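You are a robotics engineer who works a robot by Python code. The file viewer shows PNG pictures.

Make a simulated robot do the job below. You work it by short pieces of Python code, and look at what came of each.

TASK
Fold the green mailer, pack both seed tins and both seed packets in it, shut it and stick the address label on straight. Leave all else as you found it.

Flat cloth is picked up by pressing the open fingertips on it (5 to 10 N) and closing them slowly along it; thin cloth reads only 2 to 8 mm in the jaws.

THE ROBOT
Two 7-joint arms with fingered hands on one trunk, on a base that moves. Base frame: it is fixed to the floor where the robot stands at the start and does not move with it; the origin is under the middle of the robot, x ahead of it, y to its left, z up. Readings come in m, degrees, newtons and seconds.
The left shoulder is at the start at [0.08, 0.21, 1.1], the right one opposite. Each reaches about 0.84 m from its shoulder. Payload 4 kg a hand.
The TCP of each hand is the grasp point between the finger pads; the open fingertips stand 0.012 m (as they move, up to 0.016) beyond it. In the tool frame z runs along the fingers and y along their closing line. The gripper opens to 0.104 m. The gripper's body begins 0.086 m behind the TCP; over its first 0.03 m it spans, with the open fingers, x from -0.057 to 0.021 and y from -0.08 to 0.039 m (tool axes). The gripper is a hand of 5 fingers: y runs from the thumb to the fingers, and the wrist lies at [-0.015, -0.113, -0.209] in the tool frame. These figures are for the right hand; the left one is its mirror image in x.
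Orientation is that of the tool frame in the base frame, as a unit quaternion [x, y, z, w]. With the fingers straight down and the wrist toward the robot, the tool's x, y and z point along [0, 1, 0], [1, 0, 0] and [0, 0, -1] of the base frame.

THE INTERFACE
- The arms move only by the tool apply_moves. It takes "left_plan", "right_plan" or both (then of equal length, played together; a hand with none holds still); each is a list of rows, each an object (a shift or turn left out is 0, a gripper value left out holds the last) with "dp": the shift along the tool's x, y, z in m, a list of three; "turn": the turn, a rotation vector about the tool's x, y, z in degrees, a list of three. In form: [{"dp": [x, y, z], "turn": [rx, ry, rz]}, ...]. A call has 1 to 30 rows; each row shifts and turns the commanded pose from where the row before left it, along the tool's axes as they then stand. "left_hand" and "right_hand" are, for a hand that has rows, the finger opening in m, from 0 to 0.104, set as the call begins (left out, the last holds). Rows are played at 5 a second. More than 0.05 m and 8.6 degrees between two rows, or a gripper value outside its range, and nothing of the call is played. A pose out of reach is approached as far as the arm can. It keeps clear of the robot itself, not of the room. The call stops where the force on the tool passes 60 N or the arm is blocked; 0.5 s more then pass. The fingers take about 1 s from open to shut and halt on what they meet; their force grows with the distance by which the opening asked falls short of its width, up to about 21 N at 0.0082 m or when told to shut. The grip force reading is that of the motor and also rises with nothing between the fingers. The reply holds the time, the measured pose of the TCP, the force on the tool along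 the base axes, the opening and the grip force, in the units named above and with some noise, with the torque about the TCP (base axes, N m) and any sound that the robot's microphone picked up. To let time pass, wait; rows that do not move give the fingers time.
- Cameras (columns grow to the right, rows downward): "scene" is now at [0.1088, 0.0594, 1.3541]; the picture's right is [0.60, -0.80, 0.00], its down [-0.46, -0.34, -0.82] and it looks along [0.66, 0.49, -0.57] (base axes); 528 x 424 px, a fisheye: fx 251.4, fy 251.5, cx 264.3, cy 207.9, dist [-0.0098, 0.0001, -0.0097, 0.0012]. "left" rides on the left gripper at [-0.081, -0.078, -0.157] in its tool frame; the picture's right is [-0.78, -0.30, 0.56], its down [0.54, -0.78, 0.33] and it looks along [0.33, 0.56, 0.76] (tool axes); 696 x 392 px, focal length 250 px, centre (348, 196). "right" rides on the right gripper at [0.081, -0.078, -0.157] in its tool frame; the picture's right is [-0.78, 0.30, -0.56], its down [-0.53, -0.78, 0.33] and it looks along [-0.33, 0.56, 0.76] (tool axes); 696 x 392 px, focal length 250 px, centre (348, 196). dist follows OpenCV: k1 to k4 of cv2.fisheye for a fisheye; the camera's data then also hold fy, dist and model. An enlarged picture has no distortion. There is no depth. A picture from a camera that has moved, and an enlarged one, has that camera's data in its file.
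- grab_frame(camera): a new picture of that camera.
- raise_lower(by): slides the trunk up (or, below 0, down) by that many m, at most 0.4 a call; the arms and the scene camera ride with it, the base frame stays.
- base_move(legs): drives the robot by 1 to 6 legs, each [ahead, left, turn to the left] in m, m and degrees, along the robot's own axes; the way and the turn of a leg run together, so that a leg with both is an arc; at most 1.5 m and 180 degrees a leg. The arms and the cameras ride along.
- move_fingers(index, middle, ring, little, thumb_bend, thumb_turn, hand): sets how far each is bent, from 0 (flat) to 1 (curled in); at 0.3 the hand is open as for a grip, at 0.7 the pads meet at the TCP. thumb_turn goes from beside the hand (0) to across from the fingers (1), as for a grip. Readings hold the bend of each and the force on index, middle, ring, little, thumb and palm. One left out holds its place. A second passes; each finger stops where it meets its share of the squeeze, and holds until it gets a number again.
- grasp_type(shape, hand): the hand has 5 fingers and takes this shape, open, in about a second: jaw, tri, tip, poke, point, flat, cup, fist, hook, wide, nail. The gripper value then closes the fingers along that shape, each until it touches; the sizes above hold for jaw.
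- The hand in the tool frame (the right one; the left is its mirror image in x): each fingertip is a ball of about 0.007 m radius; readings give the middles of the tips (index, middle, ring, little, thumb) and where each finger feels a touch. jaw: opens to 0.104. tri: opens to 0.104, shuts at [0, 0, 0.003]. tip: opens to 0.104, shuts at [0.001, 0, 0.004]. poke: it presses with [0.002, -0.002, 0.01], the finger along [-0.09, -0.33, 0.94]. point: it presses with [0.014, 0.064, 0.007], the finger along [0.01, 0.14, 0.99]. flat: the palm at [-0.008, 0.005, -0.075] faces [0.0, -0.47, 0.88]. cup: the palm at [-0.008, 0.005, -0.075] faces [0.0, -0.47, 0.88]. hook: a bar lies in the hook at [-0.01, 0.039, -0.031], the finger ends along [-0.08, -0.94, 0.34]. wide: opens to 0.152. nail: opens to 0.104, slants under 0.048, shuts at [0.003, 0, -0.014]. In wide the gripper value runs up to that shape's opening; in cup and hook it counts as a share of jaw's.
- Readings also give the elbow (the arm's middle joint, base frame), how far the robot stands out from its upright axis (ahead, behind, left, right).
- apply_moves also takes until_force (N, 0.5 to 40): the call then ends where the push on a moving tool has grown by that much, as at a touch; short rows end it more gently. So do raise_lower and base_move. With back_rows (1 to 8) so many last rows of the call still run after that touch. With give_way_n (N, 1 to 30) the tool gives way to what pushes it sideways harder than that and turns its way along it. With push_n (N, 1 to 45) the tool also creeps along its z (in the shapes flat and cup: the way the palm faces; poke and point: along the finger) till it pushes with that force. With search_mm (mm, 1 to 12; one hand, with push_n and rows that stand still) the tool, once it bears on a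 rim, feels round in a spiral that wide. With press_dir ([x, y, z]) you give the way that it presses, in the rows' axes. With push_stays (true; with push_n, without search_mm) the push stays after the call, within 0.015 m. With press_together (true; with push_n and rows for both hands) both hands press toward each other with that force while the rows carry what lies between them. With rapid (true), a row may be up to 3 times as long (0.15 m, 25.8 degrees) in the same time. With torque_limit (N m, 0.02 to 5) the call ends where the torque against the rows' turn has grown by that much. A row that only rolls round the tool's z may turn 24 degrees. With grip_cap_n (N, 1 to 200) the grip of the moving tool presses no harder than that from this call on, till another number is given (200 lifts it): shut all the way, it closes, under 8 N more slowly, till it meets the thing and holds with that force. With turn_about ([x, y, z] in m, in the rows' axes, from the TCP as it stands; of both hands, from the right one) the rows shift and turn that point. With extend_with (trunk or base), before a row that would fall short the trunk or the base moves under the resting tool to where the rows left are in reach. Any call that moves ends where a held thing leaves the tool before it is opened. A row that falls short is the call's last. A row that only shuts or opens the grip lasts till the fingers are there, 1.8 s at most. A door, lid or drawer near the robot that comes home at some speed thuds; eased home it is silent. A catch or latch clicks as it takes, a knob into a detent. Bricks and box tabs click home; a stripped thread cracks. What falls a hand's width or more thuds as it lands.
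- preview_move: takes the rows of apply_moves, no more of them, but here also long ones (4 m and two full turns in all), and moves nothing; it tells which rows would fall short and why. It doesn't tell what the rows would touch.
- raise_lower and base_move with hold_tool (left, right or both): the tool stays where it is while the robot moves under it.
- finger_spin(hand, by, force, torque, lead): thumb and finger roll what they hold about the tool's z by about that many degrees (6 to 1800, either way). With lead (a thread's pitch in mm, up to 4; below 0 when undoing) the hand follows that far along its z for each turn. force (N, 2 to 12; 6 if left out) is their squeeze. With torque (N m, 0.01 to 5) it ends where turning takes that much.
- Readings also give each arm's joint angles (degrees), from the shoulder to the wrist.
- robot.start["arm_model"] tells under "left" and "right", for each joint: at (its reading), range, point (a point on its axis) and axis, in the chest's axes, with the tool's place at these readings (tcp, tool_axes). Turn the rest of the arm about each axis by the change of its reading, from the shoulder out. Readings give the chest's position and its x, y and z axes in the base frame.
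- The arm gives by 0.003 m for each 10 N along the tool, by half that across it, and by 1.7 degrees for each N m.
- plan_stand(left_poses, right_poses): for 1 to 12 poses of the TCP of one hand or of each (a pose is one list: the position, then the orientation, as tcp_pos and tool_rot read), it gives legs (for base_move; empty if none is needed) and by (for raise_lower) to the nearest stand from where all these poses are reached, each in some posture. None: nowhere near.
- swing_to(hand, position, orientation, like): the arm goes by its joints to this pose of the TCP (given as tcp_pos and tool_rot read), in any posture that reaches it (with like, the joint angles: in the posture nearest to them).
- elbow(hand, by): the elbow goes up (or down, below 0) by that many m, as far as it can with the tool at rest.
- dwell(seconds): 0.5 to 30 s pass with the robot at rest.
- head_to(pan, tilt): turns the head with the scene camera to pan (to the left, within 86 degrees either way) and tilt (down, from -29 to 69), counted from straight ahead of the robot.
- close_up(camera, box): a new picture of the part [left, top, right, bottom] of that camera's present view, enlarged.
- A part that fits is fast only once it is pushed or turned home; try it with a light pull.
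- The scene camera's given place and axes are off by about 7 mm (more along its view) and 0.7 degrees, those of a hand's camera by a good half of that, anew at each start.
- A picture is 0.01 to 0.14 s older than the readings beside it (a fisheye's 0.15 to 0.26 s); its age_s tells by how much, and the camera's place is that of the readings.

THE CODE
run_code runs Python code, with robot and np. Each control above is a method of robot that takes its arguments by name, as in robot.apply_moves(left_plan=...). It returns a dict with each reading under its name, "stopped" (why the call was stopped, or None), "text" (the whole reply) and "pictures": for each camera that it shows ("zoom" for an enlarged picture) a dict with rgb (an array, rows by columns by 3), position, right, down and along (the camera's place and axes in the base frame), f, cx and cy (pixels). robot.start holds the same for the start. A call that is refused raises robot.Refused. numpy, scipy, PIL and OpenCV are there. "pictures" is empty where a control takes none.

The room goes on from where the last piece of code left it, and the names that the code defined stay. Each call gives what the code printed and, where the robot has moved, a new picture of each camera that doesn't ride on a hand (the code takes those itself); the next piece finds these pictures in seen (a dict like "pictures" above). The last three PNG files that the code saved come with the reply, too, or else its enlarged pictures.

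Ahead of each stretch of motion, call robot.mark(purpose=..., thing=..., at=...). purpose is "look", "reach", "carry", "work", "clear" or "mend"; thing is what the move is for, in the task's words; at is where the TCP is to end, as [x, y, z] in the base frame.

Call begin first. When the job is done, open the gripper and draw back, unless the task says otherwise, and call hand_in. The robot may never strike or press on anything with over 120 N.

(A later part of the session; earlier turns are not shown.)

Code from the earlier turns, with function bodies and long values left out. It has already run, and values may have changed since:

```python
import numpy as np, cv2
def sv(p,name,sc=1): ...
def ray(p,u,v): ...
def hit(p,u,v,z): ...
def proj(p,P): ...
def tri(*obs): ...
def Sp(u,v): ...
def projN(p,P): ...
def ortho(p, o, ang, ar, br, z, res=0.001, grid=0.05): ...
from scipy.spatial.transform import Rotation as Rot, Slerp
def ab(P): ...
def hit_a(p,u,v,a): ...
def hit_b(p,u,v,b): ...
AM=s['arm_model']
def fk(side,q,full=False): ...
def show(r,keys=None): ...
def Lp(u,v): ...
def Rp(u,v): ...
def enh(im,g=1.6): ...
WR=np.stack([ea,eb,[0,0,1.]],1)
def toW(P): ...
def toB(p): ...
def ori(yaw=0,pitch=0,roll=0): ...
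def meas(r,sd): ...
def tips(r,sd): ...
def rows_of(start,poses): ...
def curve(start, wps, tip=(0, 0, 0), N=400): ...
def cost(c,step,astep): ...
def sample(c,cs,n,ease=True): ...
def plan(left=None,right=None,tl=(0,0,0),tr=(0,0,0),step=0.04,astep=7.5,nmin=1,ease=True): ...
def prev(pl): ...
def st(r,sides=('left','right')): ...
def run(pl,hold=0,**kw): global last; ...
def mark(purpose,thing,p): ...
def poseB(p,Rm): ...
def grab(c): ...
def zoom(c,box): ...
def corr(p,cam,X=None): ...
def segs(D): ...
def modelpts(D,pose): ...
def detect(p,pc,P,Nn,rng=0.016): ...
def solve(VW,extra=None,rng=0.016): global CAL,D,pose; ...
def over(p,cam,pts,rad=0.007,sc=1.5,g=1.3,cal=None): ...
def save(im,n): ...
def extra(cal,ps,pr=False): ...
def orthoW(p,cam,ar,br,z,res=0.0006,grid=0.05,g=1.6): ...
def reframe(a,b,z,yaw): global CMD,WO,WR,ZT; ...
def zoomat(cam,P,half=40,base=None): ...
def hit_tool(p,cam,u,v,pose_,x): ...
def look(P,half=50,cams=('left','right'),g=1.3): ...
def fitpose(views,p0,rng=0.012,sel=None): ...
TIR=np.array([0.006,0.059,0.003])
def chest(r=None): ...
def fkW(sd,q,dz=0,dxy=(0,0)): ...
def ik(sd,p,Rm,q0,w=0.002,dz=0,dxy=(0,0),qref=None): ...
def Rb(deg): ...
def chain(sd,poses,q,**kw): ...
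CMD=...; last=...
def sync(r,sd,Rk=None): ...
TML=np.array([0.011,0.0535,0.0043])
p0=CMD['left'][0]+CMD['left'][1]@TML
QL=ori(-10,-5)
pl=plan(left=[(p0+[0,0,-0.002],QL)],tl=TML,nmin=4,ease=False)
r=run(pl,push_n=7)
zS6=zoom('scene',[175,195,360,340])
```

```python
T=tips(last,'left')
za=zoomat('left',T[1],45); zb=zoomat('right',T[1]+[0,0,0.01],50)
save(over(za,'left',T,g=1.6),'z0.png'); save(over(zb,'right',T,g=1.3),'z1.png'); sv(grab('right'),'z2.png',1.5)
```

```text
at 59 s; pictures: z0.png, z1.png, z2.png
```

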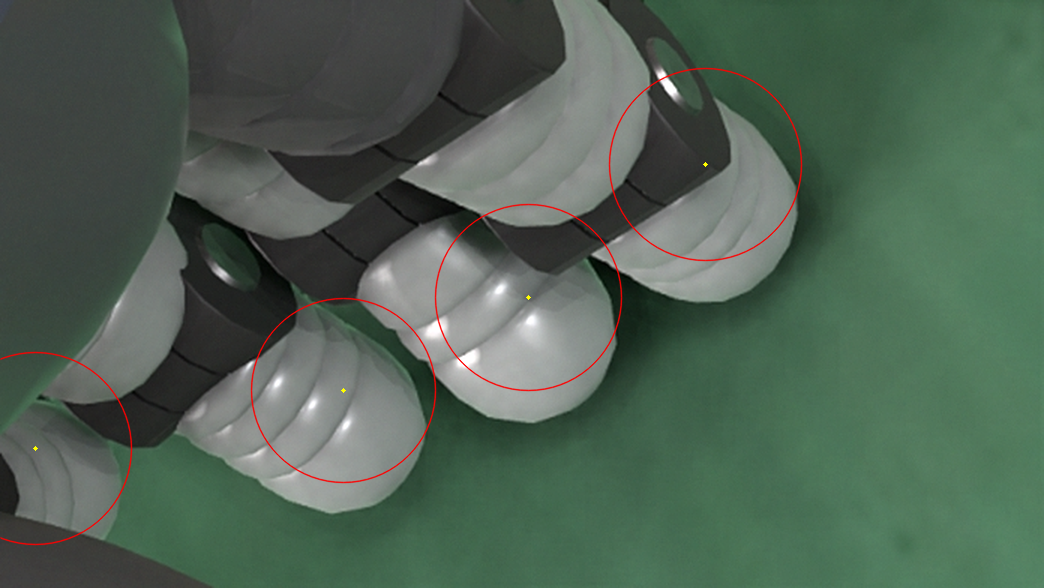

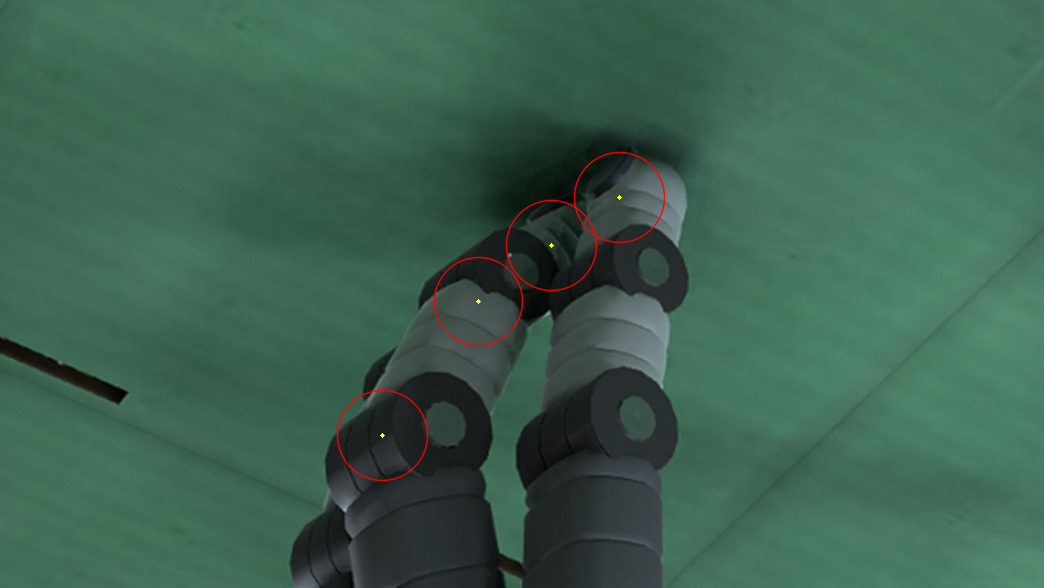

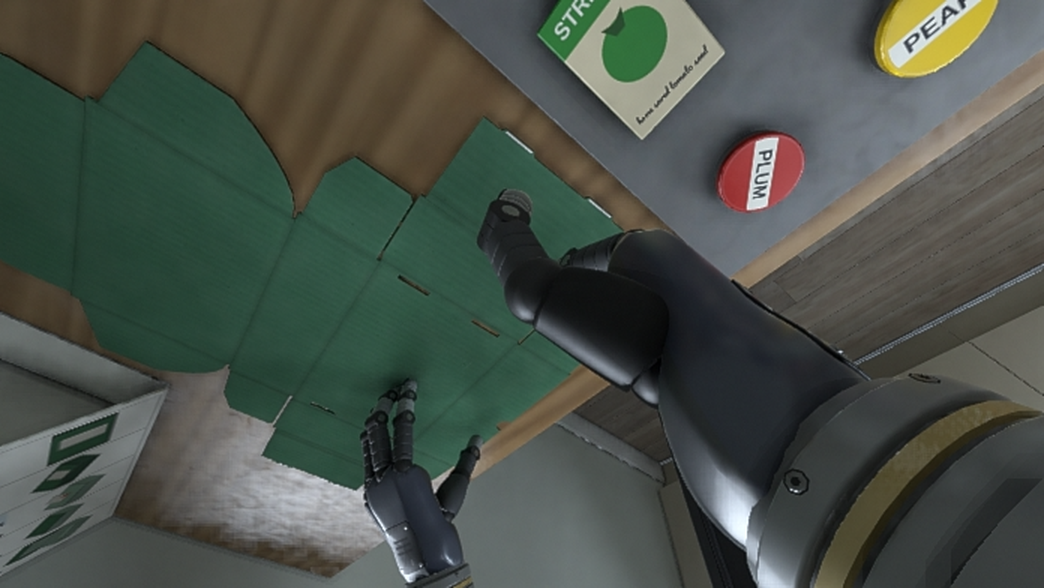

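```python
sync(last,'left',QL)
TFL=np.array([0.011,0.106,-0.019])
QL=ori(-45,-6)
mark('mend','green mailer floor (flat hand, on its pads)',(-0.061,0.0,0.01)-QL@TFL)
pT=np.array([-0.061,0.003,0.045])-QL@TFL
r=run(plan(left=[(CMD['left'][0]+[0,0,0.014],CMD['left'][1]),(pT+[0,0,0.012],QL)],step=0.03))
r=robot.grasp_type(shape='flat',hand='left'); last=r; CMD['left']=(meas(r,'left')[0],QL)
print(r['left_fingertips'],r['left_bend'],tips(r,'left').round(4))
look(tips(r,'left')[0],90,cams=('right',))
```

```text
t 60.7 stopped: None
  left p [-0.1491  0.0711  0.0493] err [-4.4 -0.   0.1] 0.4deg F [0.1 0.5 0. ] w 0.0936 ff [0.1, 0.1, 0.0, 0.0, 0.0, 0.1] q [39.6, 19.6, -65.4, 93.9, 26.9, -72.1, -17.2] elb [-0.46  0.29  0.19]
  + left joints allow a turn about the tool's z of [170.0, -110.0]
[[-0.011, 0.0939, -0.0229], [0.0112, 0.1021, -0.0155], [0.0332, 0.0954, -0.0207], [0.055, 0.0728, -0.0322], [-0.0473, 0.053, -0.0453]] [0.02, 0.03, 0.03, 0.05, 0.34, 0.15] [[-0.0892 -0.0041  0.0613]
 [-0.0683  0.0063  0.053 ]
 [-0.057   0.0262  0.059 ]
 [-0.0565  0.0565  0.0729]
 [-0.1419 -0.0027  0.0879]]
at 62 s; pictures: scene, z0.png
```

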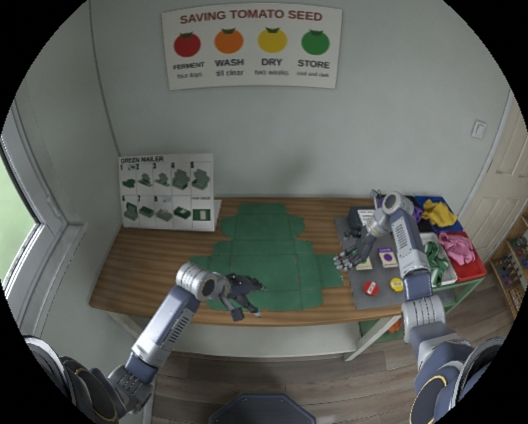

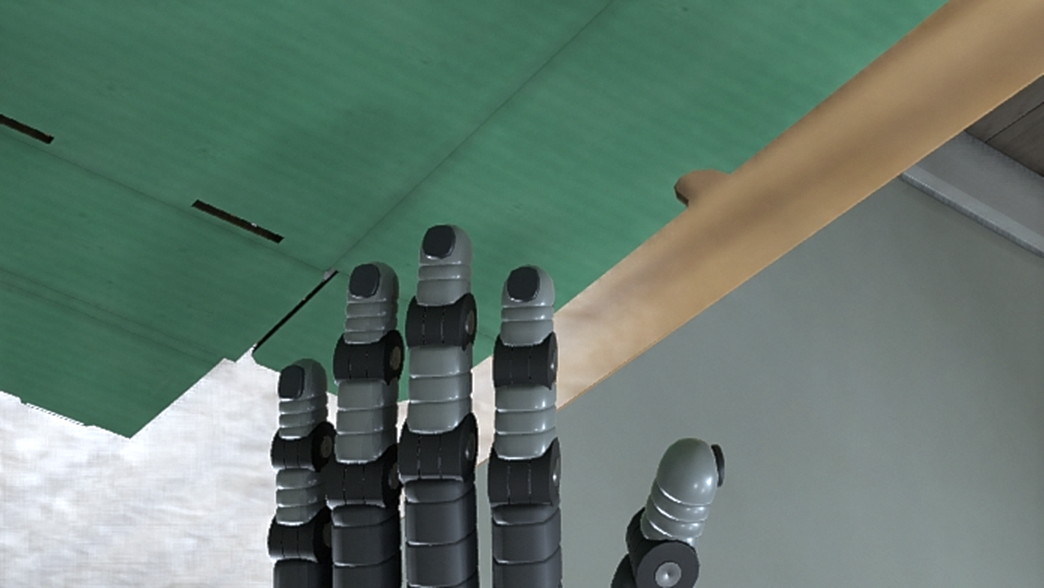

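```python
TFL=np.array([0.0112,0.1021,-0.0155])
def pdir(Q,v=(0,0,-1.)): return [float(x) for x in Q.T@np.array(v,float)]
r=run(plan(left=[((-0.062,0.003,0.0125),QL)],tl=TFL,step=0.015))
mark('work','green mailer (draw it over the edge)',np.array([-0.212,0.003,0.01])-QL@TFL)
p0=CMD['left'][0].copy()
pl={'left':[(p0,QL)]*5+[(p0+[-0.008*i,0,0],QL) for i in (1,2,3,4)]}
r=run(pl,push_n=6,press_dir=pdir(QL))
zS6=zoom('scene',[175,195,360,340])
bp=fitpose([('scene',zS6)],[-0.015,0.003,0.0015,0.02],rng=0.024); print(r['left_fingertips'],tips(r,'left').round(4))
```

```text
t 62.6 stopped: None
  left p [-0.1422  0.068   0.0065] err [ 0.7 -0.  -1.3] 0.5deg F [-0.9 -0.1 -0.5] w 0.0 ff [0.1, 0.0, 0.0, 0.1, 0.1, 0.0] q [38.1, 18.4, -65.3, 86.2, 26.4, -64.7, -19.6] elb [-0.46  0.29  0.19]
  + left joints allow a turn about the tool's z of [140.0, -190.0]
t 64.9 stopped: None
  left p [-0.1713  0.0673 -0.0052] err [0. 0. 0.] 0.0deg F [ 2.1 -0.   7. ] w 0.0 ff [0.0, 3.9, 1.9, 0.0, 0.0, 0.0] q [46.3, 7.3, -66.6, 90.6, 20.1, -64.5, -26.9] elb [-0.51  0.25  0.18]
  + left_touch [None, [0.012, 0.1079, -0.0153], [0.0323, 0.0947, -0.0148], None, None]
  + left joints allow a turn about the tool's z of [170.0, -190.0]
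n 71 rms 0.35 pose [-0.0039  0.0026] 1.2
[[-0.0123, 0.096, -0.0248], [0.0129, 0.1077, -0.0214], [0.0329, 0.0948, -0.0202], [0.0549, 0.0747, -0.0366], [-0.0391, 0.0551, -0.0474]] [[-0.1105 -0.0104  0.0106]
 [-0.0847 -0.0004  0.0063]
 [-0.0799  0.0229  0.0064]
 [-0.0776  0.0515  0.0247]
 [-0.157  -0.0024  0.0367]]
at 65 s; pictures: scene, 134_zoom.png
```

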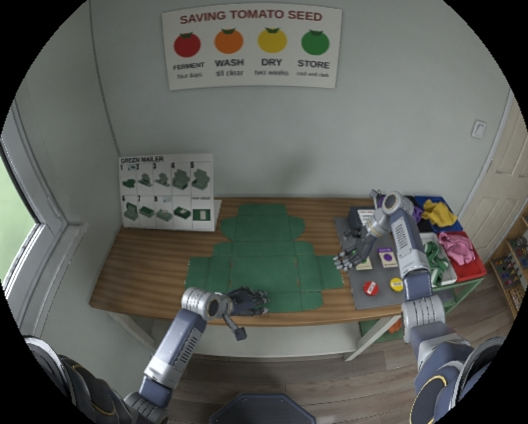

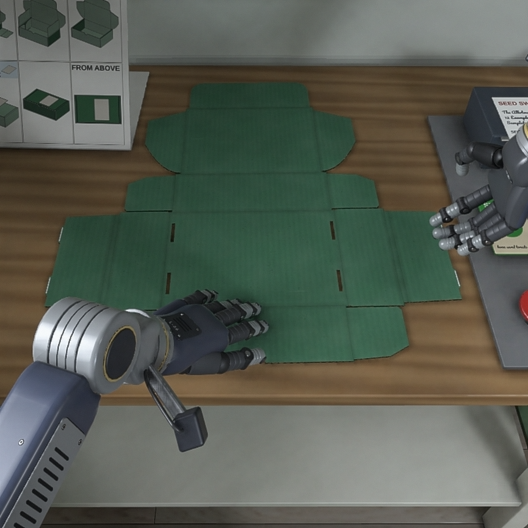

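```python
sync(last,'left',QL)
p0=CMD['left'][0].copy()
r=run(plan(left=[(p0+[-0.09,0,0],QL)],step=0.014),push_n=6,press_dir=pdir(QL))
zS6=zoom('scene',[175,205,360,350])
bp=fitpose([('scene',zS6)],[-0.088,0.003,0.0015,0.02],rng=0.024); print(r['left_fingertips'],tips(r,'left').round(4))
```

```text
t 67.1 stopped: None
  left p [-0.261   0.0693 -0.0047] err [0. 0. 0.] 0.0deg F [1.5 0.4 5.4] w 0.0 ff [0.0, 6.5, 0.0, 0.1, 0.0, 0.0] q [44.4, -23.7, -44.9, 104.8, 8.0, -65.8, -51.9] elb [-0.62  0.13  0.21]
  + left_touch [None, [0.0094, 0.1074, -0.0165], None, None, None]
  + left joints allow a turn about the tool's z of [200.0, 0.0]
  + the left forearm leant on something, up to 11 N 
n 0 rms nan pose [-0.1791  0.0013] 0.54
[[-0.0123, 0.096, -0.0248], [0.0102, 0.1068, -0.0207], [0.0327, 0.0964, -0.0215], [0.0549, 0.0747, -0.0366], [-0.0391, 0.0551, -0.0474]] [[-2.003e-01 -8.500e-03  1.160e-02]
 [-1.771e-01  2.000e-04  6.800e-03]
 [-1.685e-01  2.340e-02  8.600e-03]
 [-1.674e-01  5.340e-02  2.570e-02]
 [-2.469e-01 -3.000e-04  3.750e-02]]
at 67 s; pictures: scene, 137_zoom.png
```

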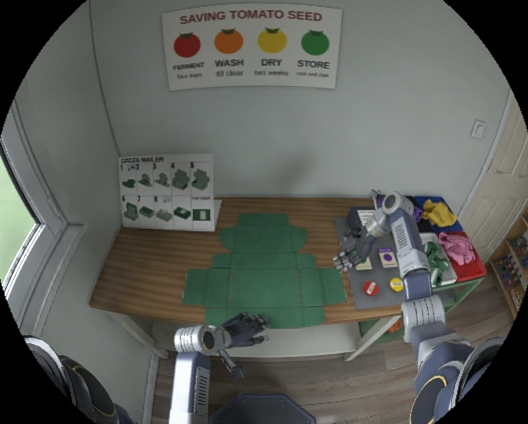

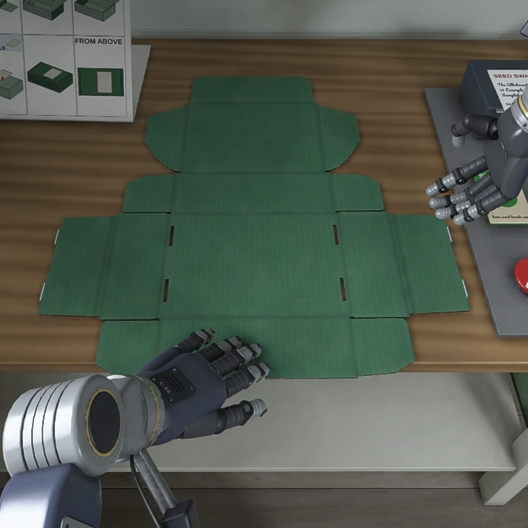

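```python
print(last['text'])
bp=fitpose([('scene',zS6)],[-0.058,0.003,0.0015,0.02],rng=0.016)
save(orthoW(zS6,'scene',(-0.32,0.26),(-0.3,0.3),0.0015),'a.png')
sv(grab('left'),'z1.png',1.5)
```

```text
time: 67.1
left_tcp_pos: [0.2518, 0.6541, 0.7963]
left_tool_rot: [0.828, 0.56, -0.021, -0.038]
left_contact_force: [1.2, 0.9, 5.4]
left_wrist_torque: [-0.17, -0.64, 0.08]
left_width: 0.0
left_gripper_force: 0.1
left_shape: flat
left_bend: [0.0, 0.0, 0.0, 0.01, 0.7, 0.0]
left_finger forces: [0.0, 6.5, 0.0, 0.1, 0.0, 0.0]
left_fingertips: [[-0.0123, 0.096, -0.0248], [0.0102, 0.1068, -0.0207], [0.0327, 0.0964, -0.0215], [0.0549, 0.0747, -0.0366], [-0.0391, 0.0551, -0.0474]]
left_touch: [-, [0.0094, 0.1074, -0.0165], -, -, -]
left_joint angles: [44.4, -23.7, -44.9, 104.8, 8.0, -65.8, -51.9]
left_elbow: [-0.1047, 0.5711, 1.0065]
right_tcp_pos: [0.59, 0.4967, 0.9356]
right_tool_rot: [0.825, 0.167, -0.109, -0.528]
right_contact_force: [-0.3, -0.1, 0.0]
right_wrist_torque: [-0.02, -0.01, -0.05]
right_width: 0.0586
right_gripper_force: 0.1
right_shape: fingers
right_bend: [0.31, 0.3, 0.3, 0.3, 0.94, 0.18]
right_finger forces: [0.0, 0.0, 0.0, 0.1, 0.1, 0.1]
right_fingertips: [[0.0066, 0.0567, 0.0033], [-0.0115, 0.0594, 0.0043], [-0.0276, 0.0599, -0.0006], [-0.0442, 0.0557, -0.019], [0.054, 0.0363, -0.0486]]
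right_joint angles: [29.1, 52.4, -31.0, 47.9, 52.5, -98.1, 86.7]
right_elbow: [0.3455, 0.266, 1.0823]
left joints allow a turn about the tool's z of: [200.0, 0.0]
the left forearm leant on something, up to 11 N
trunk travel left (down, up): [-0.653, 0.187]
robot x, y, heading: [-0.0347, 0.4625, 22.6]
stands out: [0.659, 0.27, 0.301, 0.404]
chest position: [-0.0309, 0.467, 1.2769]
chest axes: [[0.9221, 0.387, -0.0029], [-0.387, 0.9221, 0.0], [0.0026, 0.0011, 1.0]]
head pan, tilt: [0.0, 42.0]
n 78 rms 0.45 pose [-0.0585  0.0022] 0.57
at 67 s; pictures: a.png, z1.png
```

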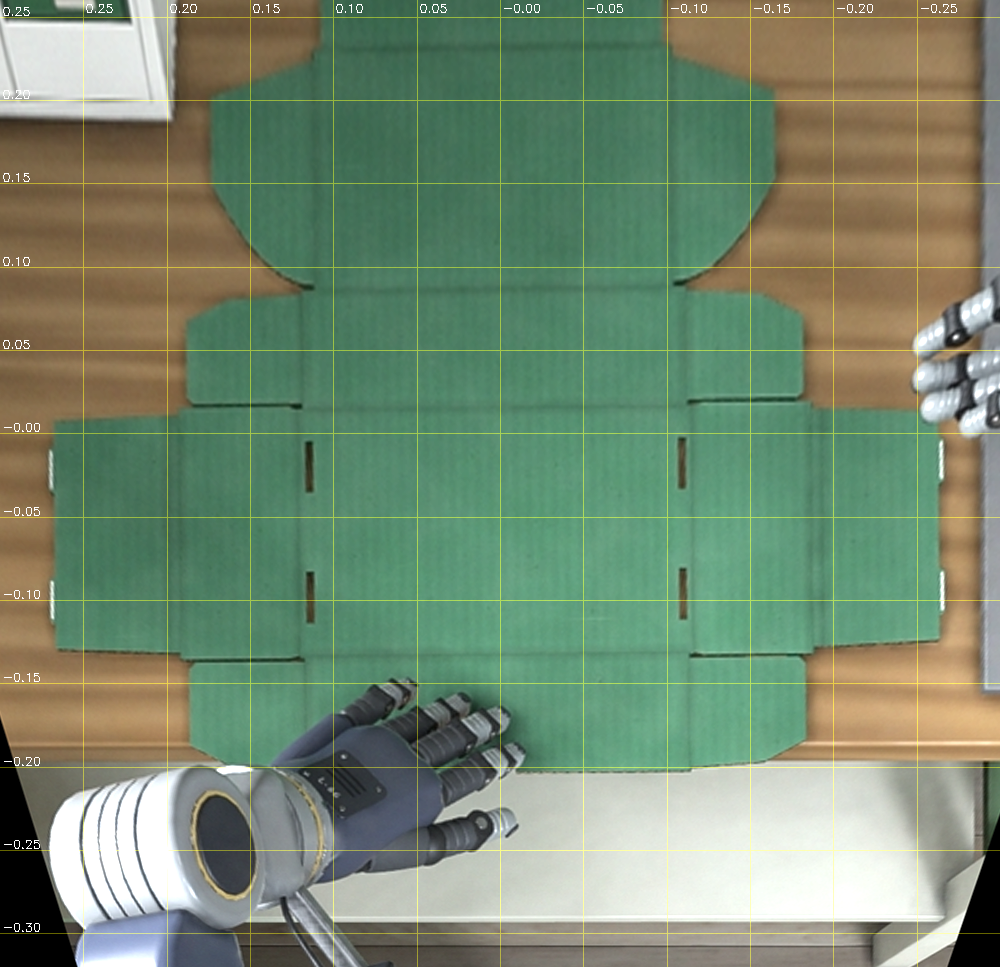

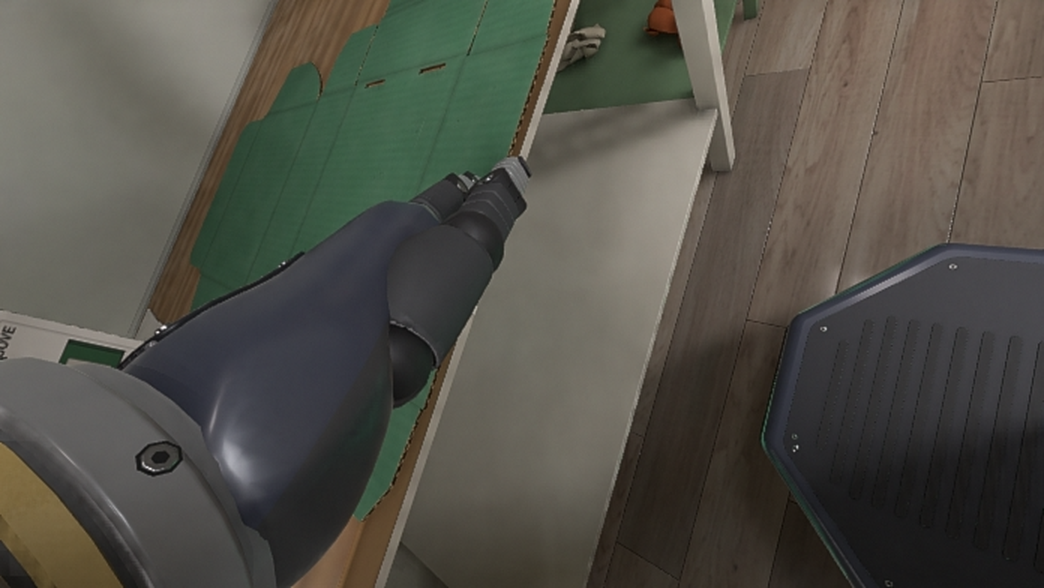

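```python
def simarm(sd,poses,q,dz=0,dxy=(0,0),show=3,sub=3):
    q=np.array(q,float); rg=np.array(AM[sd]['range']); out=[]
    for j,(p,Rm) in enumerate(poses):
        for it in range(12):
            P,T,pts=fkW(sd,q,dz,dxy); e=np.r_[p-P,Rot.from_matrix(Rm@T.T).as_rotvec()*0.3]
            if np.linalg.norm(e)<2e-4: break
            J=np.zeros((6,7))
            for i in range(7):
                q2=q.copy();q2[i]+=0.01;P2,T2,_=fkW(sd,q2,dz,dxy);J[:,i]=np.r_[P2-P,Rot.from_matrix(T2@T.T).as_rotvec()*0.3]/np.radians(0.01)
            e*=min(1,0.015/np.linalg.norm(e))
            q=np.clip(q+np.degrees(J.T@np.linalg.solve(J@J.T+1e-5*np.eye(6),e)),rg[:,0],rg[:,1])
        if show and (j%show==show-1 or j==len(poses)-1): print(j,q.round(0),'e%.3f'%np.linalg.norm(e),'elb',pts[3].round(2),'wr',pts[5].round(2))
    return q
print('check'); simarm('left',[(np.array([-0.1713-0.009*i,0.0673,-0.0052]),QL) for i in range(1,11)],[46.3,7.3,-66.6,90.6,20.1,-64.5,-26.9],show=10)
TFL=np.array([0.011,0.107,-0.021])
cur=meas(last,'left')
for back in (0.06,0.08,0.10):
    print('back',back); q=simarm('left',[(cur[0]+[0.01*i,0,0],QL) for i in range(1,int(back*100)+1)],last['left_joint angles'],show=20)
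    for nm,tip,Q in [('under',(-0.225,0.03,-0.013),ori(-30,0)),('end',(-0.11,0.03,0.055),ori(-30,0)),('tilt',(-0.21,0.02,0.0),ori(-85,-20))]:
        q1,e=ik('left',np.array(tip)-Q@TFL,Q,[75,35,-95,95,60,-45,-30],dxy=(-back,0)); print('  ',nm,q1.round(0),round(e,3),fkW('left',q1,0,(-back,0))[2][[3,5]].round(2).tolist())
```

```text
check
9 [ 48. -24. -48. 104.   7. -67. -52.] e0.000 elb [-0.62  0.13  0.21] wr [-0.31  0.14  0.21]
back 0.06
5 [ 49.  -3. -61.  95.  15. -68. -36.] e0.000 elb [-0.55  0.21  0.18] wr [-0.25  0.14  0.22]
   under [ 100.   28. -147.  101.    0.  -43.   24.] 0.004 [[-0.61, 0.36, 0.22], [-0.41, 0.14, 0.18]]
   end [ 60.  19. -91.  97.  17. -59.   3.] 0.002 [[-0.54, 0.31, 0.19], [-0.3, 0.14, 0.24]]
   tilt [ 42.  51. -96.  82.  64. -67. -42.] 0.001 [[-0.41, 0.39, 0.29], [-0.22, 0.16, 0.25]]
back 0.08
7 [ 46.   5. -65.  91.  19. -66. -29.] e0.000 elb [-0.52  0.24  0.18] wr [-0.23  0.14  0.22]
   under [  97.   25. -141.   99.    4.  -44.   20.] 0.004 [[-0.63, 0.35, 0.21], [-0.41, 0.14, 0.18]]
   end [ 52.  25. -86.  93.  21. -57.   7.] 0.002 [[-0.54, 0.33, 0.2], [-0.3, 0.14, 0.24]]
   tilt [ 39.  53. -94.  78.  66. -67. -45.] 0.001 [[-0.42, 0.38, 0.3], [-0.22, 0.16, 0.25]]
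back 0.1
9 [ 42.  12. -65.  88.  23. -64. -24.] e0.000 elb [-0.49  0.27  0.18] wr [-0.21  0.14  0.22]
   under [  93.   23. -134.   97.    7.  -44.   15.] 0.003 [[-0.64, 0.34, 0.21], [-0.41, 0.14, 0.18]]
   end [ 46.  30. -84.  89.  24. -56.   9.] 0.002 [[-0.53, 0.33, 0.21], [-0.3, 0.14, 0.24]]
   tilt [ 35.  54. -92.  73.  68. -66. -47.] 0.001 [[-0.43, 0.37, 0.3], [-0.22, 0.16, 0.25]]
at 67 s; pictures: none, as the robot has not moved
```

```python
zr=zoomat('right',(-0.18,-0.27,0),200); save(orthoW(zr,'right',(-0.26,-0.10),(-0.45,-0.15),0.0,res=0.0003,grid=0.02,g=1.3),'z0.png')
zl=zoomat('left',(-0.19,-0.1,0),150); save(orthoW(zl,'left',(-0.26,-0.10),(-0.25,0.05),0.001,res=0.0003,grid=0.02,g=1.8),'z1.png')
sync(last,'left',QL); CMD['right']=meas(last,'right')
TPT=np.array([-0.014,0.063,0.0])
QH=ori(-95,0)
pl=plan(left=[(CMD['left'][0]+CMD['left'][1]@TPT+[0.01,0,0.03],ori(-48,-6)),((-0.12,0.05,0.07),ori(-75,0)),((-0.065,0.04,0.05),QH)],tl=TPT)
simarm('left',pl['left'],last['left_joint angles'])
QF=ori(-122,-68)
plr=plan(right=[((-0.16,-0.17,0.07),ori(-110,-66)),((-0.24,-0.08,0.03),QF),((-0.235,-0.07,-0.018),QF),((-0.194,-0.05,-0.016),QF),((-0.194,-0.05,0.012),QF),((-0.16,-0.05,0.055),QF),((-0.11,-0.05,0.055),QF)],tr=TIR)
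simarm('right',plr['right'],last['right_joint angles'])
```

```text
2 [ 47.   2. -56. 102.  27. -81. -48.] e0.000 elb [-0.53  0.23  0.18] wr [-0.24  0.18  0.27]
5 [ 35.  33. -51.  78.  58. -81. -63.] e0.000 elb [-0.4   0.32  0.22] wr [-0.12  0.23  0.28]
8 [ 18.  50. -48.  44.  72. -80. -86.] e0.000 elb [-0.31  0.3   0.27] wr [-0.02  0.21  0.26]
2 [  40.   28.  -32.   86.   45. -104.  105.] e0.000 elb [-0.43 -0.29  0.2 ] wr [-0.15 -0.32  0.32]
5 [  44.   -3.  -35.  113.   27. -100.  114.] e0.000 elb [-0.55 -0.19  0.18] wr [-0.28 -0.24  0.3 ]
8 [ 40. -21. -36. 107.  16. -77. 113.] e0.000 elb [-0.62 -0.13  0.2 ] wr [-0.32 -0.17  0.22]
11 [ 40.   3. -53. 107.  23. -86. 139.] e0.000 elb [-0.53 -0.22  0.18] wr [-0.26 -0.15  0.29]
13 [ 33.  19. -53.  96.  33. -81. 146.] e0.000 elb [-0.45 -0.26  0.19] wr [-0.2  -0.15  0.29]
at 67 s; pictures: z0.png, z1.png
```

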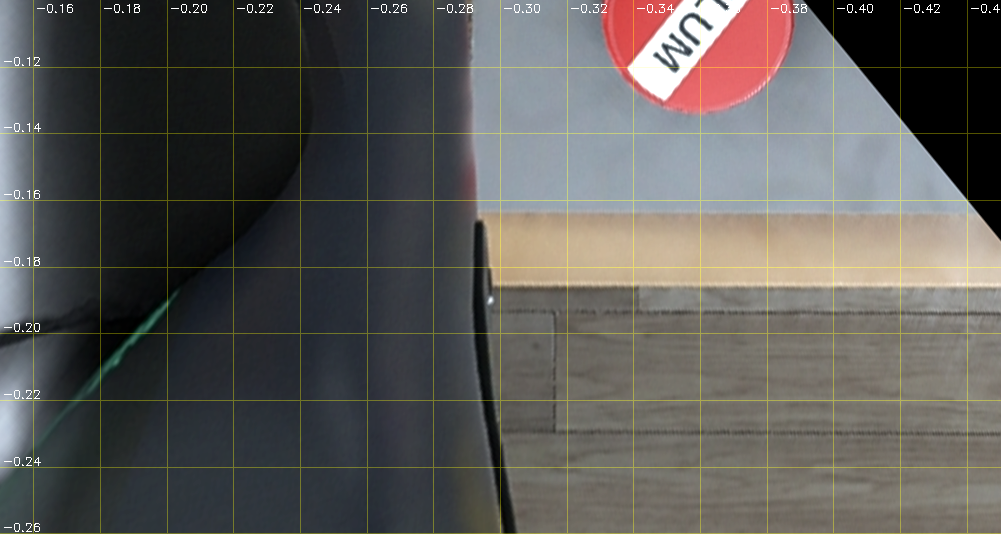

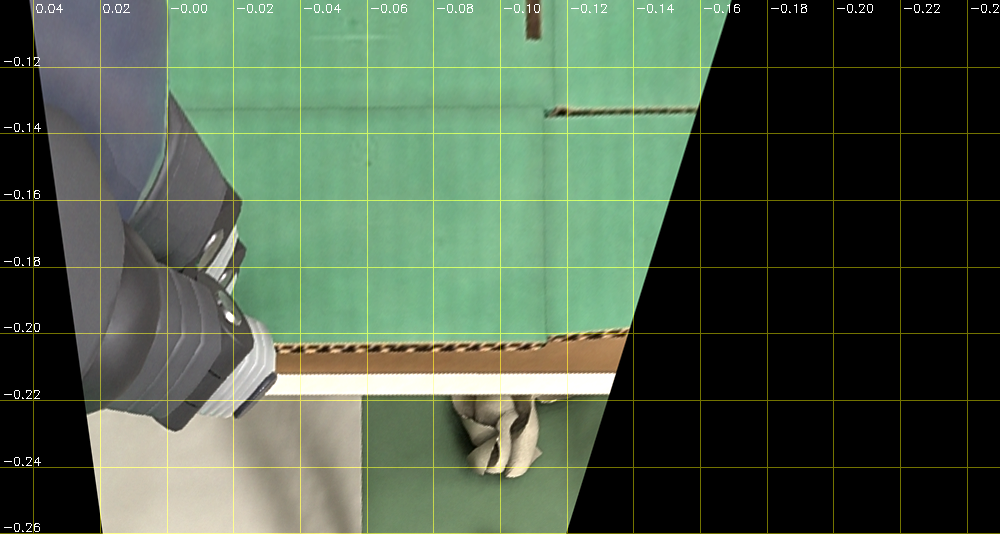

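```python
def fwpath(QF): return plan(right=[((-0.16,-0.17,0.07),QF),((-0.225,-0.095,0.02),QF),((-0.222,-0.085,-0.016),QF),((-0.196,-0.065,-0.016),QF),((-0.196,-0.065,0.012),QF),((-0.16,-0.065,0.055),QF),((-0.11,-0.065,0.055),QF)],tr=TIR)
for Q in (ori(-110,-75),ori(-110,-75,0)@Rot.from_euler('z',0).as_matrix(),Rb(-15)@ori(-115,-72),Rb(-25)@ori(-120,-72)):
    print('--', [ (Q@(np.array(t)-TIR)).round(3).tolist() for t in last['right_fingertips'][1:]])
    simarm('right',fwpath(Q)['right'],last['right_joint angles'],show=4)
```

```text
-- [[-0.016, 0.007, -0.001], [-0.033, 0.008, 0.0], [-0.054, -0.002, 0.009], [0.03, -0.058, 0.035]]
3 [  44.   19.  -30.   93.   47. -103.  103.] e0.000 elb [-0.47 -0.27  0.19] wr [-0.2  -0.33  0.3 ]
7 [ 46. -13. -31. 107.  31. -92.  97.] e0.000 elb [-0.58 -0.15  0.19] wr [-0.3  -0.24  0.24]
11 [ 41.   3. -42. 103.  37. -90. 116.] e0.000 elb [-0.52 -0.22  0.18] wr [-0.24 -0.21  0.28]
13 [ 35.  17. -43.  92.  44. -84. 122.] e0.000 elb [-0.47 -0.26  0.18] wr [-0.18 -0.21  0.28]
-- [[-0.016, 0.007, -0.001], [-0.033, 0.008, 0.0], [-0.054, -0.002, 0.009], [0.03, -0.058, 0.035]]
3 [  44.   19.  -30.   93.   47. -103.  103.] e0.000 elb [-0.47 -0.27  0.19] wr [-0.2  -0.33  0.3 ]
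7 [ 46. -13. -31. 107.  31. -92.  97.] e0.000 elb [-0.58 -0.15  0.19] wr [-0.3  -0.24  0.24]
11 [ 41.   3. -42. 103.  37. -90. 116.] e0.000 elb [-0.52 -0.22  0.18] wr [-0.24 -0.21  0.28]
13 [ 35.  17. -43.  92.  44. -84. 122.] e0.000 elb [-0.47 -0.26  0.18] wr [-0.18 -0.21  0.28]
-- [[-0.015, 0.008, 0.003], [-0.031, 0.011, 0.009], [-0.049, 0.003, 0.024], [0.035, -0.058, 0.03]]
3 [  38.   26.  -31.   87.   46. -109.  119.] e0.000 elb [-0.43 -0.28  0.2 ] wr [-0.16 -0.31  0.32]
7 [  38.    1.  -35.  101.   32. -100.  123.] e0.000 elb [-0.53 -0.21  0.18] wr [-0.24 -0.22  0.26]
11 [ 29.  18. -39.  95.  42. -98. 139.] e0.000 elb [-0.46 -0.25  0.18] wr [-0.19 -0.19  0.3 ]
13 [ 24.  28. -38.  82.  47. -94. 139.] e0.000 elb [-0.4  -0.27  0.2 ] wr [-0.13 -0.19  0.3 ]
-- [[-0.014, 0.01, 0.005], [-0.028, 0.014, 0.013], [-0.044, 0.008, 0.032], [0.034, -0.06, 0.025]]
3 [  34.   35.  -30.   77.   48. -110.  120.] e0.000 elb [-0.39 -0.3   0.22] wr [-0.11 -0.31  0.32]
7 [  34.   14.  -33.   97.   40. -110.  138.] e0.000 elb [-0.48 -0.24  0.18] wr [-0.2  -0.24  0.29]
11 [  26.   17.  -37.   90.   41. -101.  146.] e0.000 elb [-0.46 -0.25  0.18] wr [-0.18 -0.18  0.27]
14 [ 18.  34. -34.  74.  49. -98. 148.] e0.000 elb [-0.37 -0.26  0.22] wr [-0.1  -0.18  0.3 ]
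at 67 s; pictures: none, as the robot has not moved
```

```python
def Rz(d): return Rot.from_euler('z',d,degrees=True).as_matrix()
IDX=np.array([[0.006,0.058,0.003],[0.006,0.052,-0.0135],[0.006,0.045,-0.035],[0.006,0.025,-0.075]])
def fwpath(QF): return plan(right=[((-0.16,-0.17,0.07),QF),((-0.218,-0.085,0.02),QF),((-0.216,-0.075,-0.018),QF),((-0.1965,-0.06,-0.018),QF),((-0.1965,-0.06,0.012),QF),((-0.16,-0.06,0.055),QF),((-0.11,-0.06,0.055),QF)],tr=TIR)
for Q in (Rz(-30)@Rb(-18)@ori(-90,-82),Rz(-35)@Rb(-25)@ori(-90,-80),Rz(-30)@Rb(-25)@ori(-90,-80)):
    print('--', [ (Q@(np.array(t)-TIR)).round(3).tolist() for t in last['right_fingertips'][1:4]],'idx',((IDX-TIR)@Q.T).round(3).tolist())
    simarm('right',fwpath(Q)['right'],last['right_joint angles'],show=3)
```

```text
-- [[-0.014, 0.009, 0.005], [-0.03, 0.013, 0.01], [-0.05, 0.004, 0.022]] idx [[0.0, -0.0, 0.001], [-0.005, -0.015, 0.009], [-0.013, -0.034, 0.018], [-0.024, -0.07, 0.042]]
2 [  38.   35.  -27.   71.   54. -104.  103.] e0.000 elb [-0.4  -0.31  0.22] wr [-0.11 -0.36  0.3 ]
5 [  44.   15.  -23.   90.   55. -105.  118.] e0.000 elb [-0.48 -0.25  0.18] wr [-0.21 -0.35  0.27]
8 [ 43.  -5. -26. 100.  45. -97. 115.] e0.000 elb [-0.56 -0.18  0.18] wr [-0.27 -0.27  0.22]
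11 [ 39.  -2. -31.  96.  47. -90. 121.] e0.000 elb [-0.54 -0.2   0.18] wr [-0.25 -0.24  0.22]
14 [ 32.  18. -34.  85.  56. -86. 131.] e0.000 elb [-0.46 -0.25  0.18] wr [-0.17 -0.24  0.25]
-- [[-0.013, 0.01, 0.007], [-0.027, 0.014, 0.014], [-0.047, 0.007, 0.028]] idx [[0.0, -0.0, 0.001], [-0.005, -0.015, 0.009], [-0.013, -0.034, 0.018], [-0.024, -0.069, 0.043]]
2 [  36.   39.  -27.   65.   54. -104.  103.] e0.000 elb [-0.38 -0.32  0.23] wr [-0.09 -0.37  0.31]
5 [  41.   22.  -23.   83.   55. -107.  121.] e0.000 elb [-0.45 -0.27  0.19] wr [-0.18 -0.36  0.28]
8 [  42.    2.  -23.   97.   50. -103.  126.] e0.000 elb [-0.53 -0.21  0.17] wr [-0.25 -0.3   0.24]
11 [ 38.  -1. -29.  88.  48. -87. 124.] e0.000 elb [-0.54 -0.2   0.18] wr [-0.24 -0.25  0.18]
14 [ 32.  16. -31.  86.  55. -89. 138.] e0.000 elb [-0.47 -0.25  0.18] wr [-0.18 -0.25  0.25]
15 [ 30.  19. -31.  82.  57. -87. 139.] e0.000 elb [-0.45 -0.26  0.19] wr [-0.16 -0.25  0.25]
-- [[-0.013, 0.009, 0.007], [-0.028, 0.012, 0.014], [-0.047, 0.003, 0.028]] idx [[0.0, -0.0, 0.001], [-0.004, -0.015, 0.009], [-0.01, -0.035, 0.018], [-0.018, -0.071, 0.043]]
2 [  36.   38.  -27.   66.   55. -106.  104.] e0.000 elb [-0.38 -0.31  0.23] wr [-0.1  -0.37  0.31]
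5 [  42.   21.  -22.   83.   57. -108.  122.] e0.000 elb [-0.45 -0.27  0.19] wr [-0.18 -0.36  0.27]
8 [  41.    1.  -25.   95.   49. -101.  122.] e0.000 elb [-0.53 -0.2   0.18] wr [-0.25 -0.28  0.23]
11 [ 36.   4. -30.  91.  51. -94. 127.] e0.000 elb [-0.52 -0.21  0.17] wr [-0.22 -0.25  0.22]
14 [ 28.  23. -31.  78.  59. -90. 135.] e0.000 elb [-0.43 -0.26  0.19] wr [-0.14 -0.25  0.25]
at 67 s; pictures: none, as the robot has not moved
```

```python
QF=Rz(-42)@Rb(-25)@ori(-90,-80)
print(((IDX-TIR)@QF.T).round(3))
mark('reach','green mailer, front wall and floor',np.array([-0.222,-0.078,0.02])-QF@TIR)
r=robot.move_fingers(thumb_bend=0.15,hand='right')
pl=plan(left=[(CMD['left'][0]+CMD['left'][1]@TPT+[0.01,0,0.03],ori(-48,-6)),((-0.12,0.05,0.06),ori(-75,0)),((-0.068,0.04,0.04),QH)],tl=TPT,
        right=[((-0.16,-0.17,0.07),QF),((-0.222,-0.078,0.025),QF)],tr=TIR)
r=run(pl)
r=robot.grasp_type(shape='point',hand='left'); last=r
CMD['left']=(meas(r,'left')[0],QH); CMD['right']=(meas(r,'right')[0],QF)
print(r['left_fingertips'],r['left_bend'],tips(r,'left').round(4)); print(r['right_fingertips'],r['right_bend'],tips(r,'right').round(4))
look((-0.19,-0.05,0.01),130,cams=('left','right'))
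```

```text
[[ 0.    -0.     0.001]
 [-0.007 -0.014  0.009]
 [-0.017 -0.032  0.018]
 [-0.033 -0.066  0.043]]
t 72.7 stopped: None
  left p [-0.0504  0.1014  0.0382] err [-1.9 -0.1 -1.8] 0.4deg F [ 0.1 -0.2  0.4] w 0.0 ff [0.0, 0.0, 0.0, 0.1, 0.0, 0.0] q [17.6, 48.8, -47.7, 44.2, 71.4, -79.4, -87.2] elb [-0.32  0.3   0.27]
  right p [-0.2054 -0.087   0.0786] err [-2.7 -1.5 -2.1] 0.2deg F [-0.1 -0.8  0.8] w 0.1518 ff [0.1, 0.1, 0.0, 0.1, 0.1, 0.0] q [38.6, -10.4, -21.3, 102.8, 44.6, -92.2, 126.4] elb [-0.58 -0.17  0.19]
  + left joints allow a turn about the tool's z of [30.0, -210.0]
  + right joints allow a turn about the tool's z of [70.0, -30.0]
  + the left forearm leant on something, up to 10 N 
[[-0.0134, 0.065, -0.0013], [0.0095, -0.008, -0.052], [0.0245, -0.0098, -0.0598], [0.0368, -0.0108, -0.0623], [-0.0158, 0.0392, -0.0251]] [0.27, 0.96, 0.98, 0.96, 0.91, 0.52] [[-0.0696  0.038   0.0397]
 [-0.04    0.1087  0.0902]
 [-0.0248  0.1091  0.098 ]
 [-0.0125  0.109   0.1004]
 [-0.0696  0.0639  0.0635]]
[[0.0066, 0.0567, 0.0033], [-0.0115, 0.0594, 0.0043], [-0.0276, 0.0599, -0.0006], [-0.0442, 0.0557, -0.019], [0.1082, -0.04, -0.0853]] [0.31, 0.3, 0.3, 0.3, 0.13, 0.06] [[-0.2231 -0.0798  0.0252]
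 [-0.2358 -0.0675  0.0302]
 [-0.2498 -0.0614  0.0373]
 [-0.2704 -0.0662  0.051 ]
 [-0.1677 -0.225   0.0831]]
at 74 s; pictures: scene, z0.png, z1.png
```

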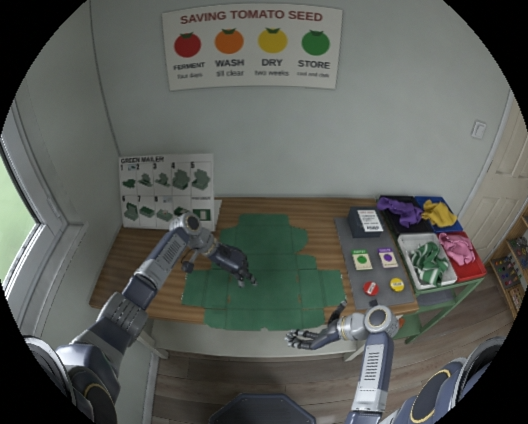

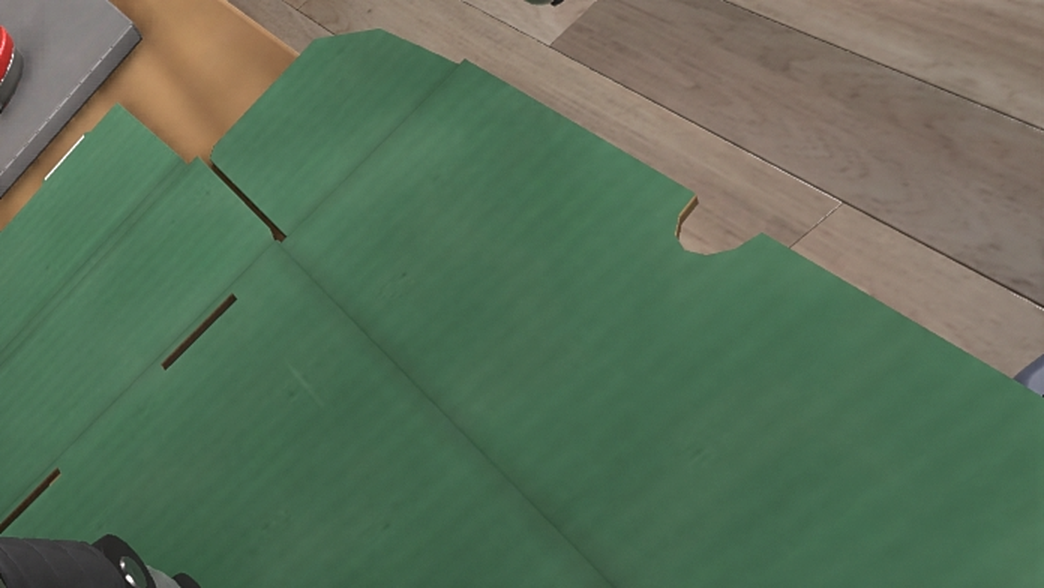

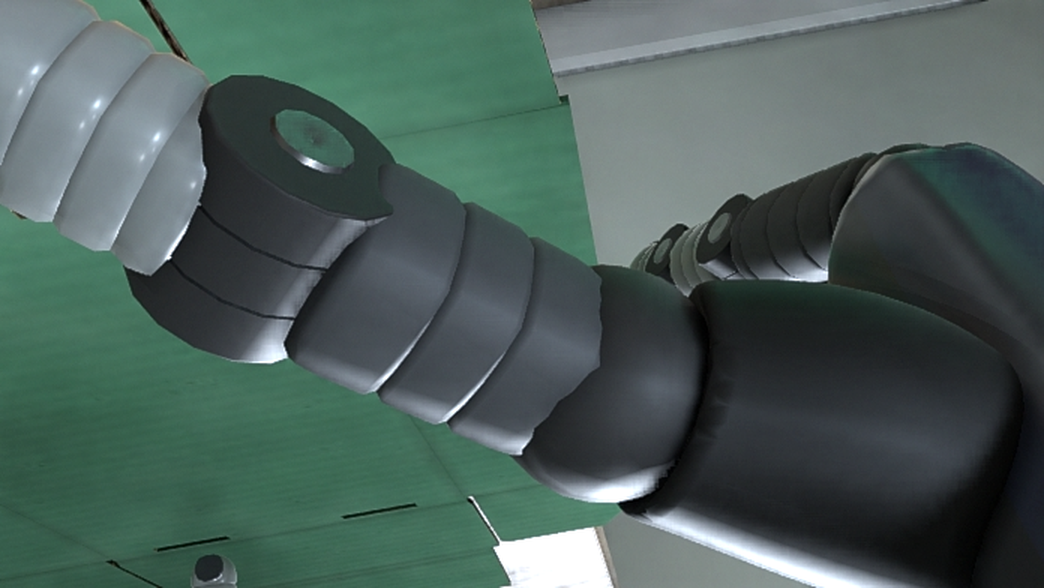

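```python
TPT=np.array([-0.0134,0.065,-0.0013])
pl=plan(left=[((-0.068,0.04,0.0115),QH)],tl=TPT,right=[((-0.219,-0.074,-0.012),QF),((-0.212,-0.07,-0.019),QF),((-0.1975,-0.062,-0.019),QF)],tr=TIR,step=0.012)
simarm('right',pl['right'],last['right_joint angles'],show=2)
r=run(pl)
mark('work','green mailer floor (hold it down)',CMD['left'][0])
r=run({'left':[CMD['left']]*5},push_n=8,push_stays=True); sync(r,'left',QH); st(r,['right'])
print(tips(r,'left')[0],tips(r,'right')[:2])
look((-0.2,-0.06,0.0),60,cams=('scene','right'))
```

```text
1 [ 38. -10. -21. 100.  45. -90. 124.] e0.000 elb [-0.58 -0.17  0.19] wr [-0.29 -0.26  0.2 ]
3 [ 38. -10. -22.  95.  45. -86. 122.] e0.000 elb [-0.58 -0.17  0.18] wr [-0.29 -0.25  0.18]
5 [ 37.  -7. -25.  92.  46. -83. 125.] e0.000 elb [-0.56 -0.18  0.18] wr [-0.27 -0.24  0.18]
6 [ 37.  -6. -26.  91.  46. -82. 126.] e0.000 elb [-0.56 -0.18  0.18] wr [-0.27 -0.24  0.18]
t 75.7 stopped: None
  left p [-0.0482  0.102   0.0107] err [ 0.8 -1.6  0.5] 0.3deg F [-0.2  0.4  0.8] w 0.0956 ff [0.1, 0.0, 0.0, 0.0, 0.0, 0.0] q [15.5, 48.3, -46.8, 38.2, 71.9, -76.4, -91.8] elb [-0.32  0.29  0.27]
  right p [-0.1757 -0.071   0.0375] err [ 2.5 -1.5  0.8] 0.2deg F [-0.   0.4 -0.3] w 0.1527 ff [0.0, 0.0, 0.0, 0.1, 0.0, 0.0] q [36.2, -5.8, -25.0, 91.5, 46.0, -82.5, 125.7] elb [-0.56 -0.18  0.18]
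  + left joints allow a turn about the tool's z of [20.0, -200.0]
  + right joints allow a turn about the tool's z of [80.0, -80.0]
t 77.2 stopped: None
  left p [-0.0495  0.1012  0.0055] err [0. 0. 0.] 0.0deg F [-0.3  2.4  7. ] w 0.0 ff [7.2, 0.1, 0.0, 0.1, 0.0, 0.1] q [14.6, 48.5, -46.0, 35.7, 72.9, -75.9, -93.8] elb [-0.31  0.28  0.27]
  + left_mean force [-0.85, 1.87, 4.62]
  + left_still pressing with 8
  + left_touch [[-0.0148, 0.0654, 0.0052], None, None, None, None]
  + right_mean force [0.01, -0.14, -0.08]
  + left joints allow a turn about the tool's z of [20.0, -200.0]
t 77.2 stopped: None
  right p [-0.1787 -0.0707  0.0378] err [-0.4 -1.2  1.1] 0.3deg F [ 0.3  0.5 -0.2] w 0.1522 ff [0.1, 0.1, 0.0, 0.1, 0.1, 0.0] q [36.2, -5.8, -25.0, 91.4, 46.0, -82.5, 125.7] elb [-0.56 -0.18  0.18]
  + left_mean force [-0.85, 1.87, 4.62]
  + left_still pressing with 8
  + left_touch [[-0.0148, 0.0654, 0.0052], None, None, None, None]
  + right_mean force [0.01, -0.14, -0.08]
  + left joints allow a turn about the tool's z of [20.0, -200.0]
[-0.06969672  0.03934399  0.00759931] [[-0.19750207 -0.06374425 -0.01635652]
 [-0.20908866 -0.05174768 -0.01112459]]
at 77 s; pictures: scene, z0.png, z1.png
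```

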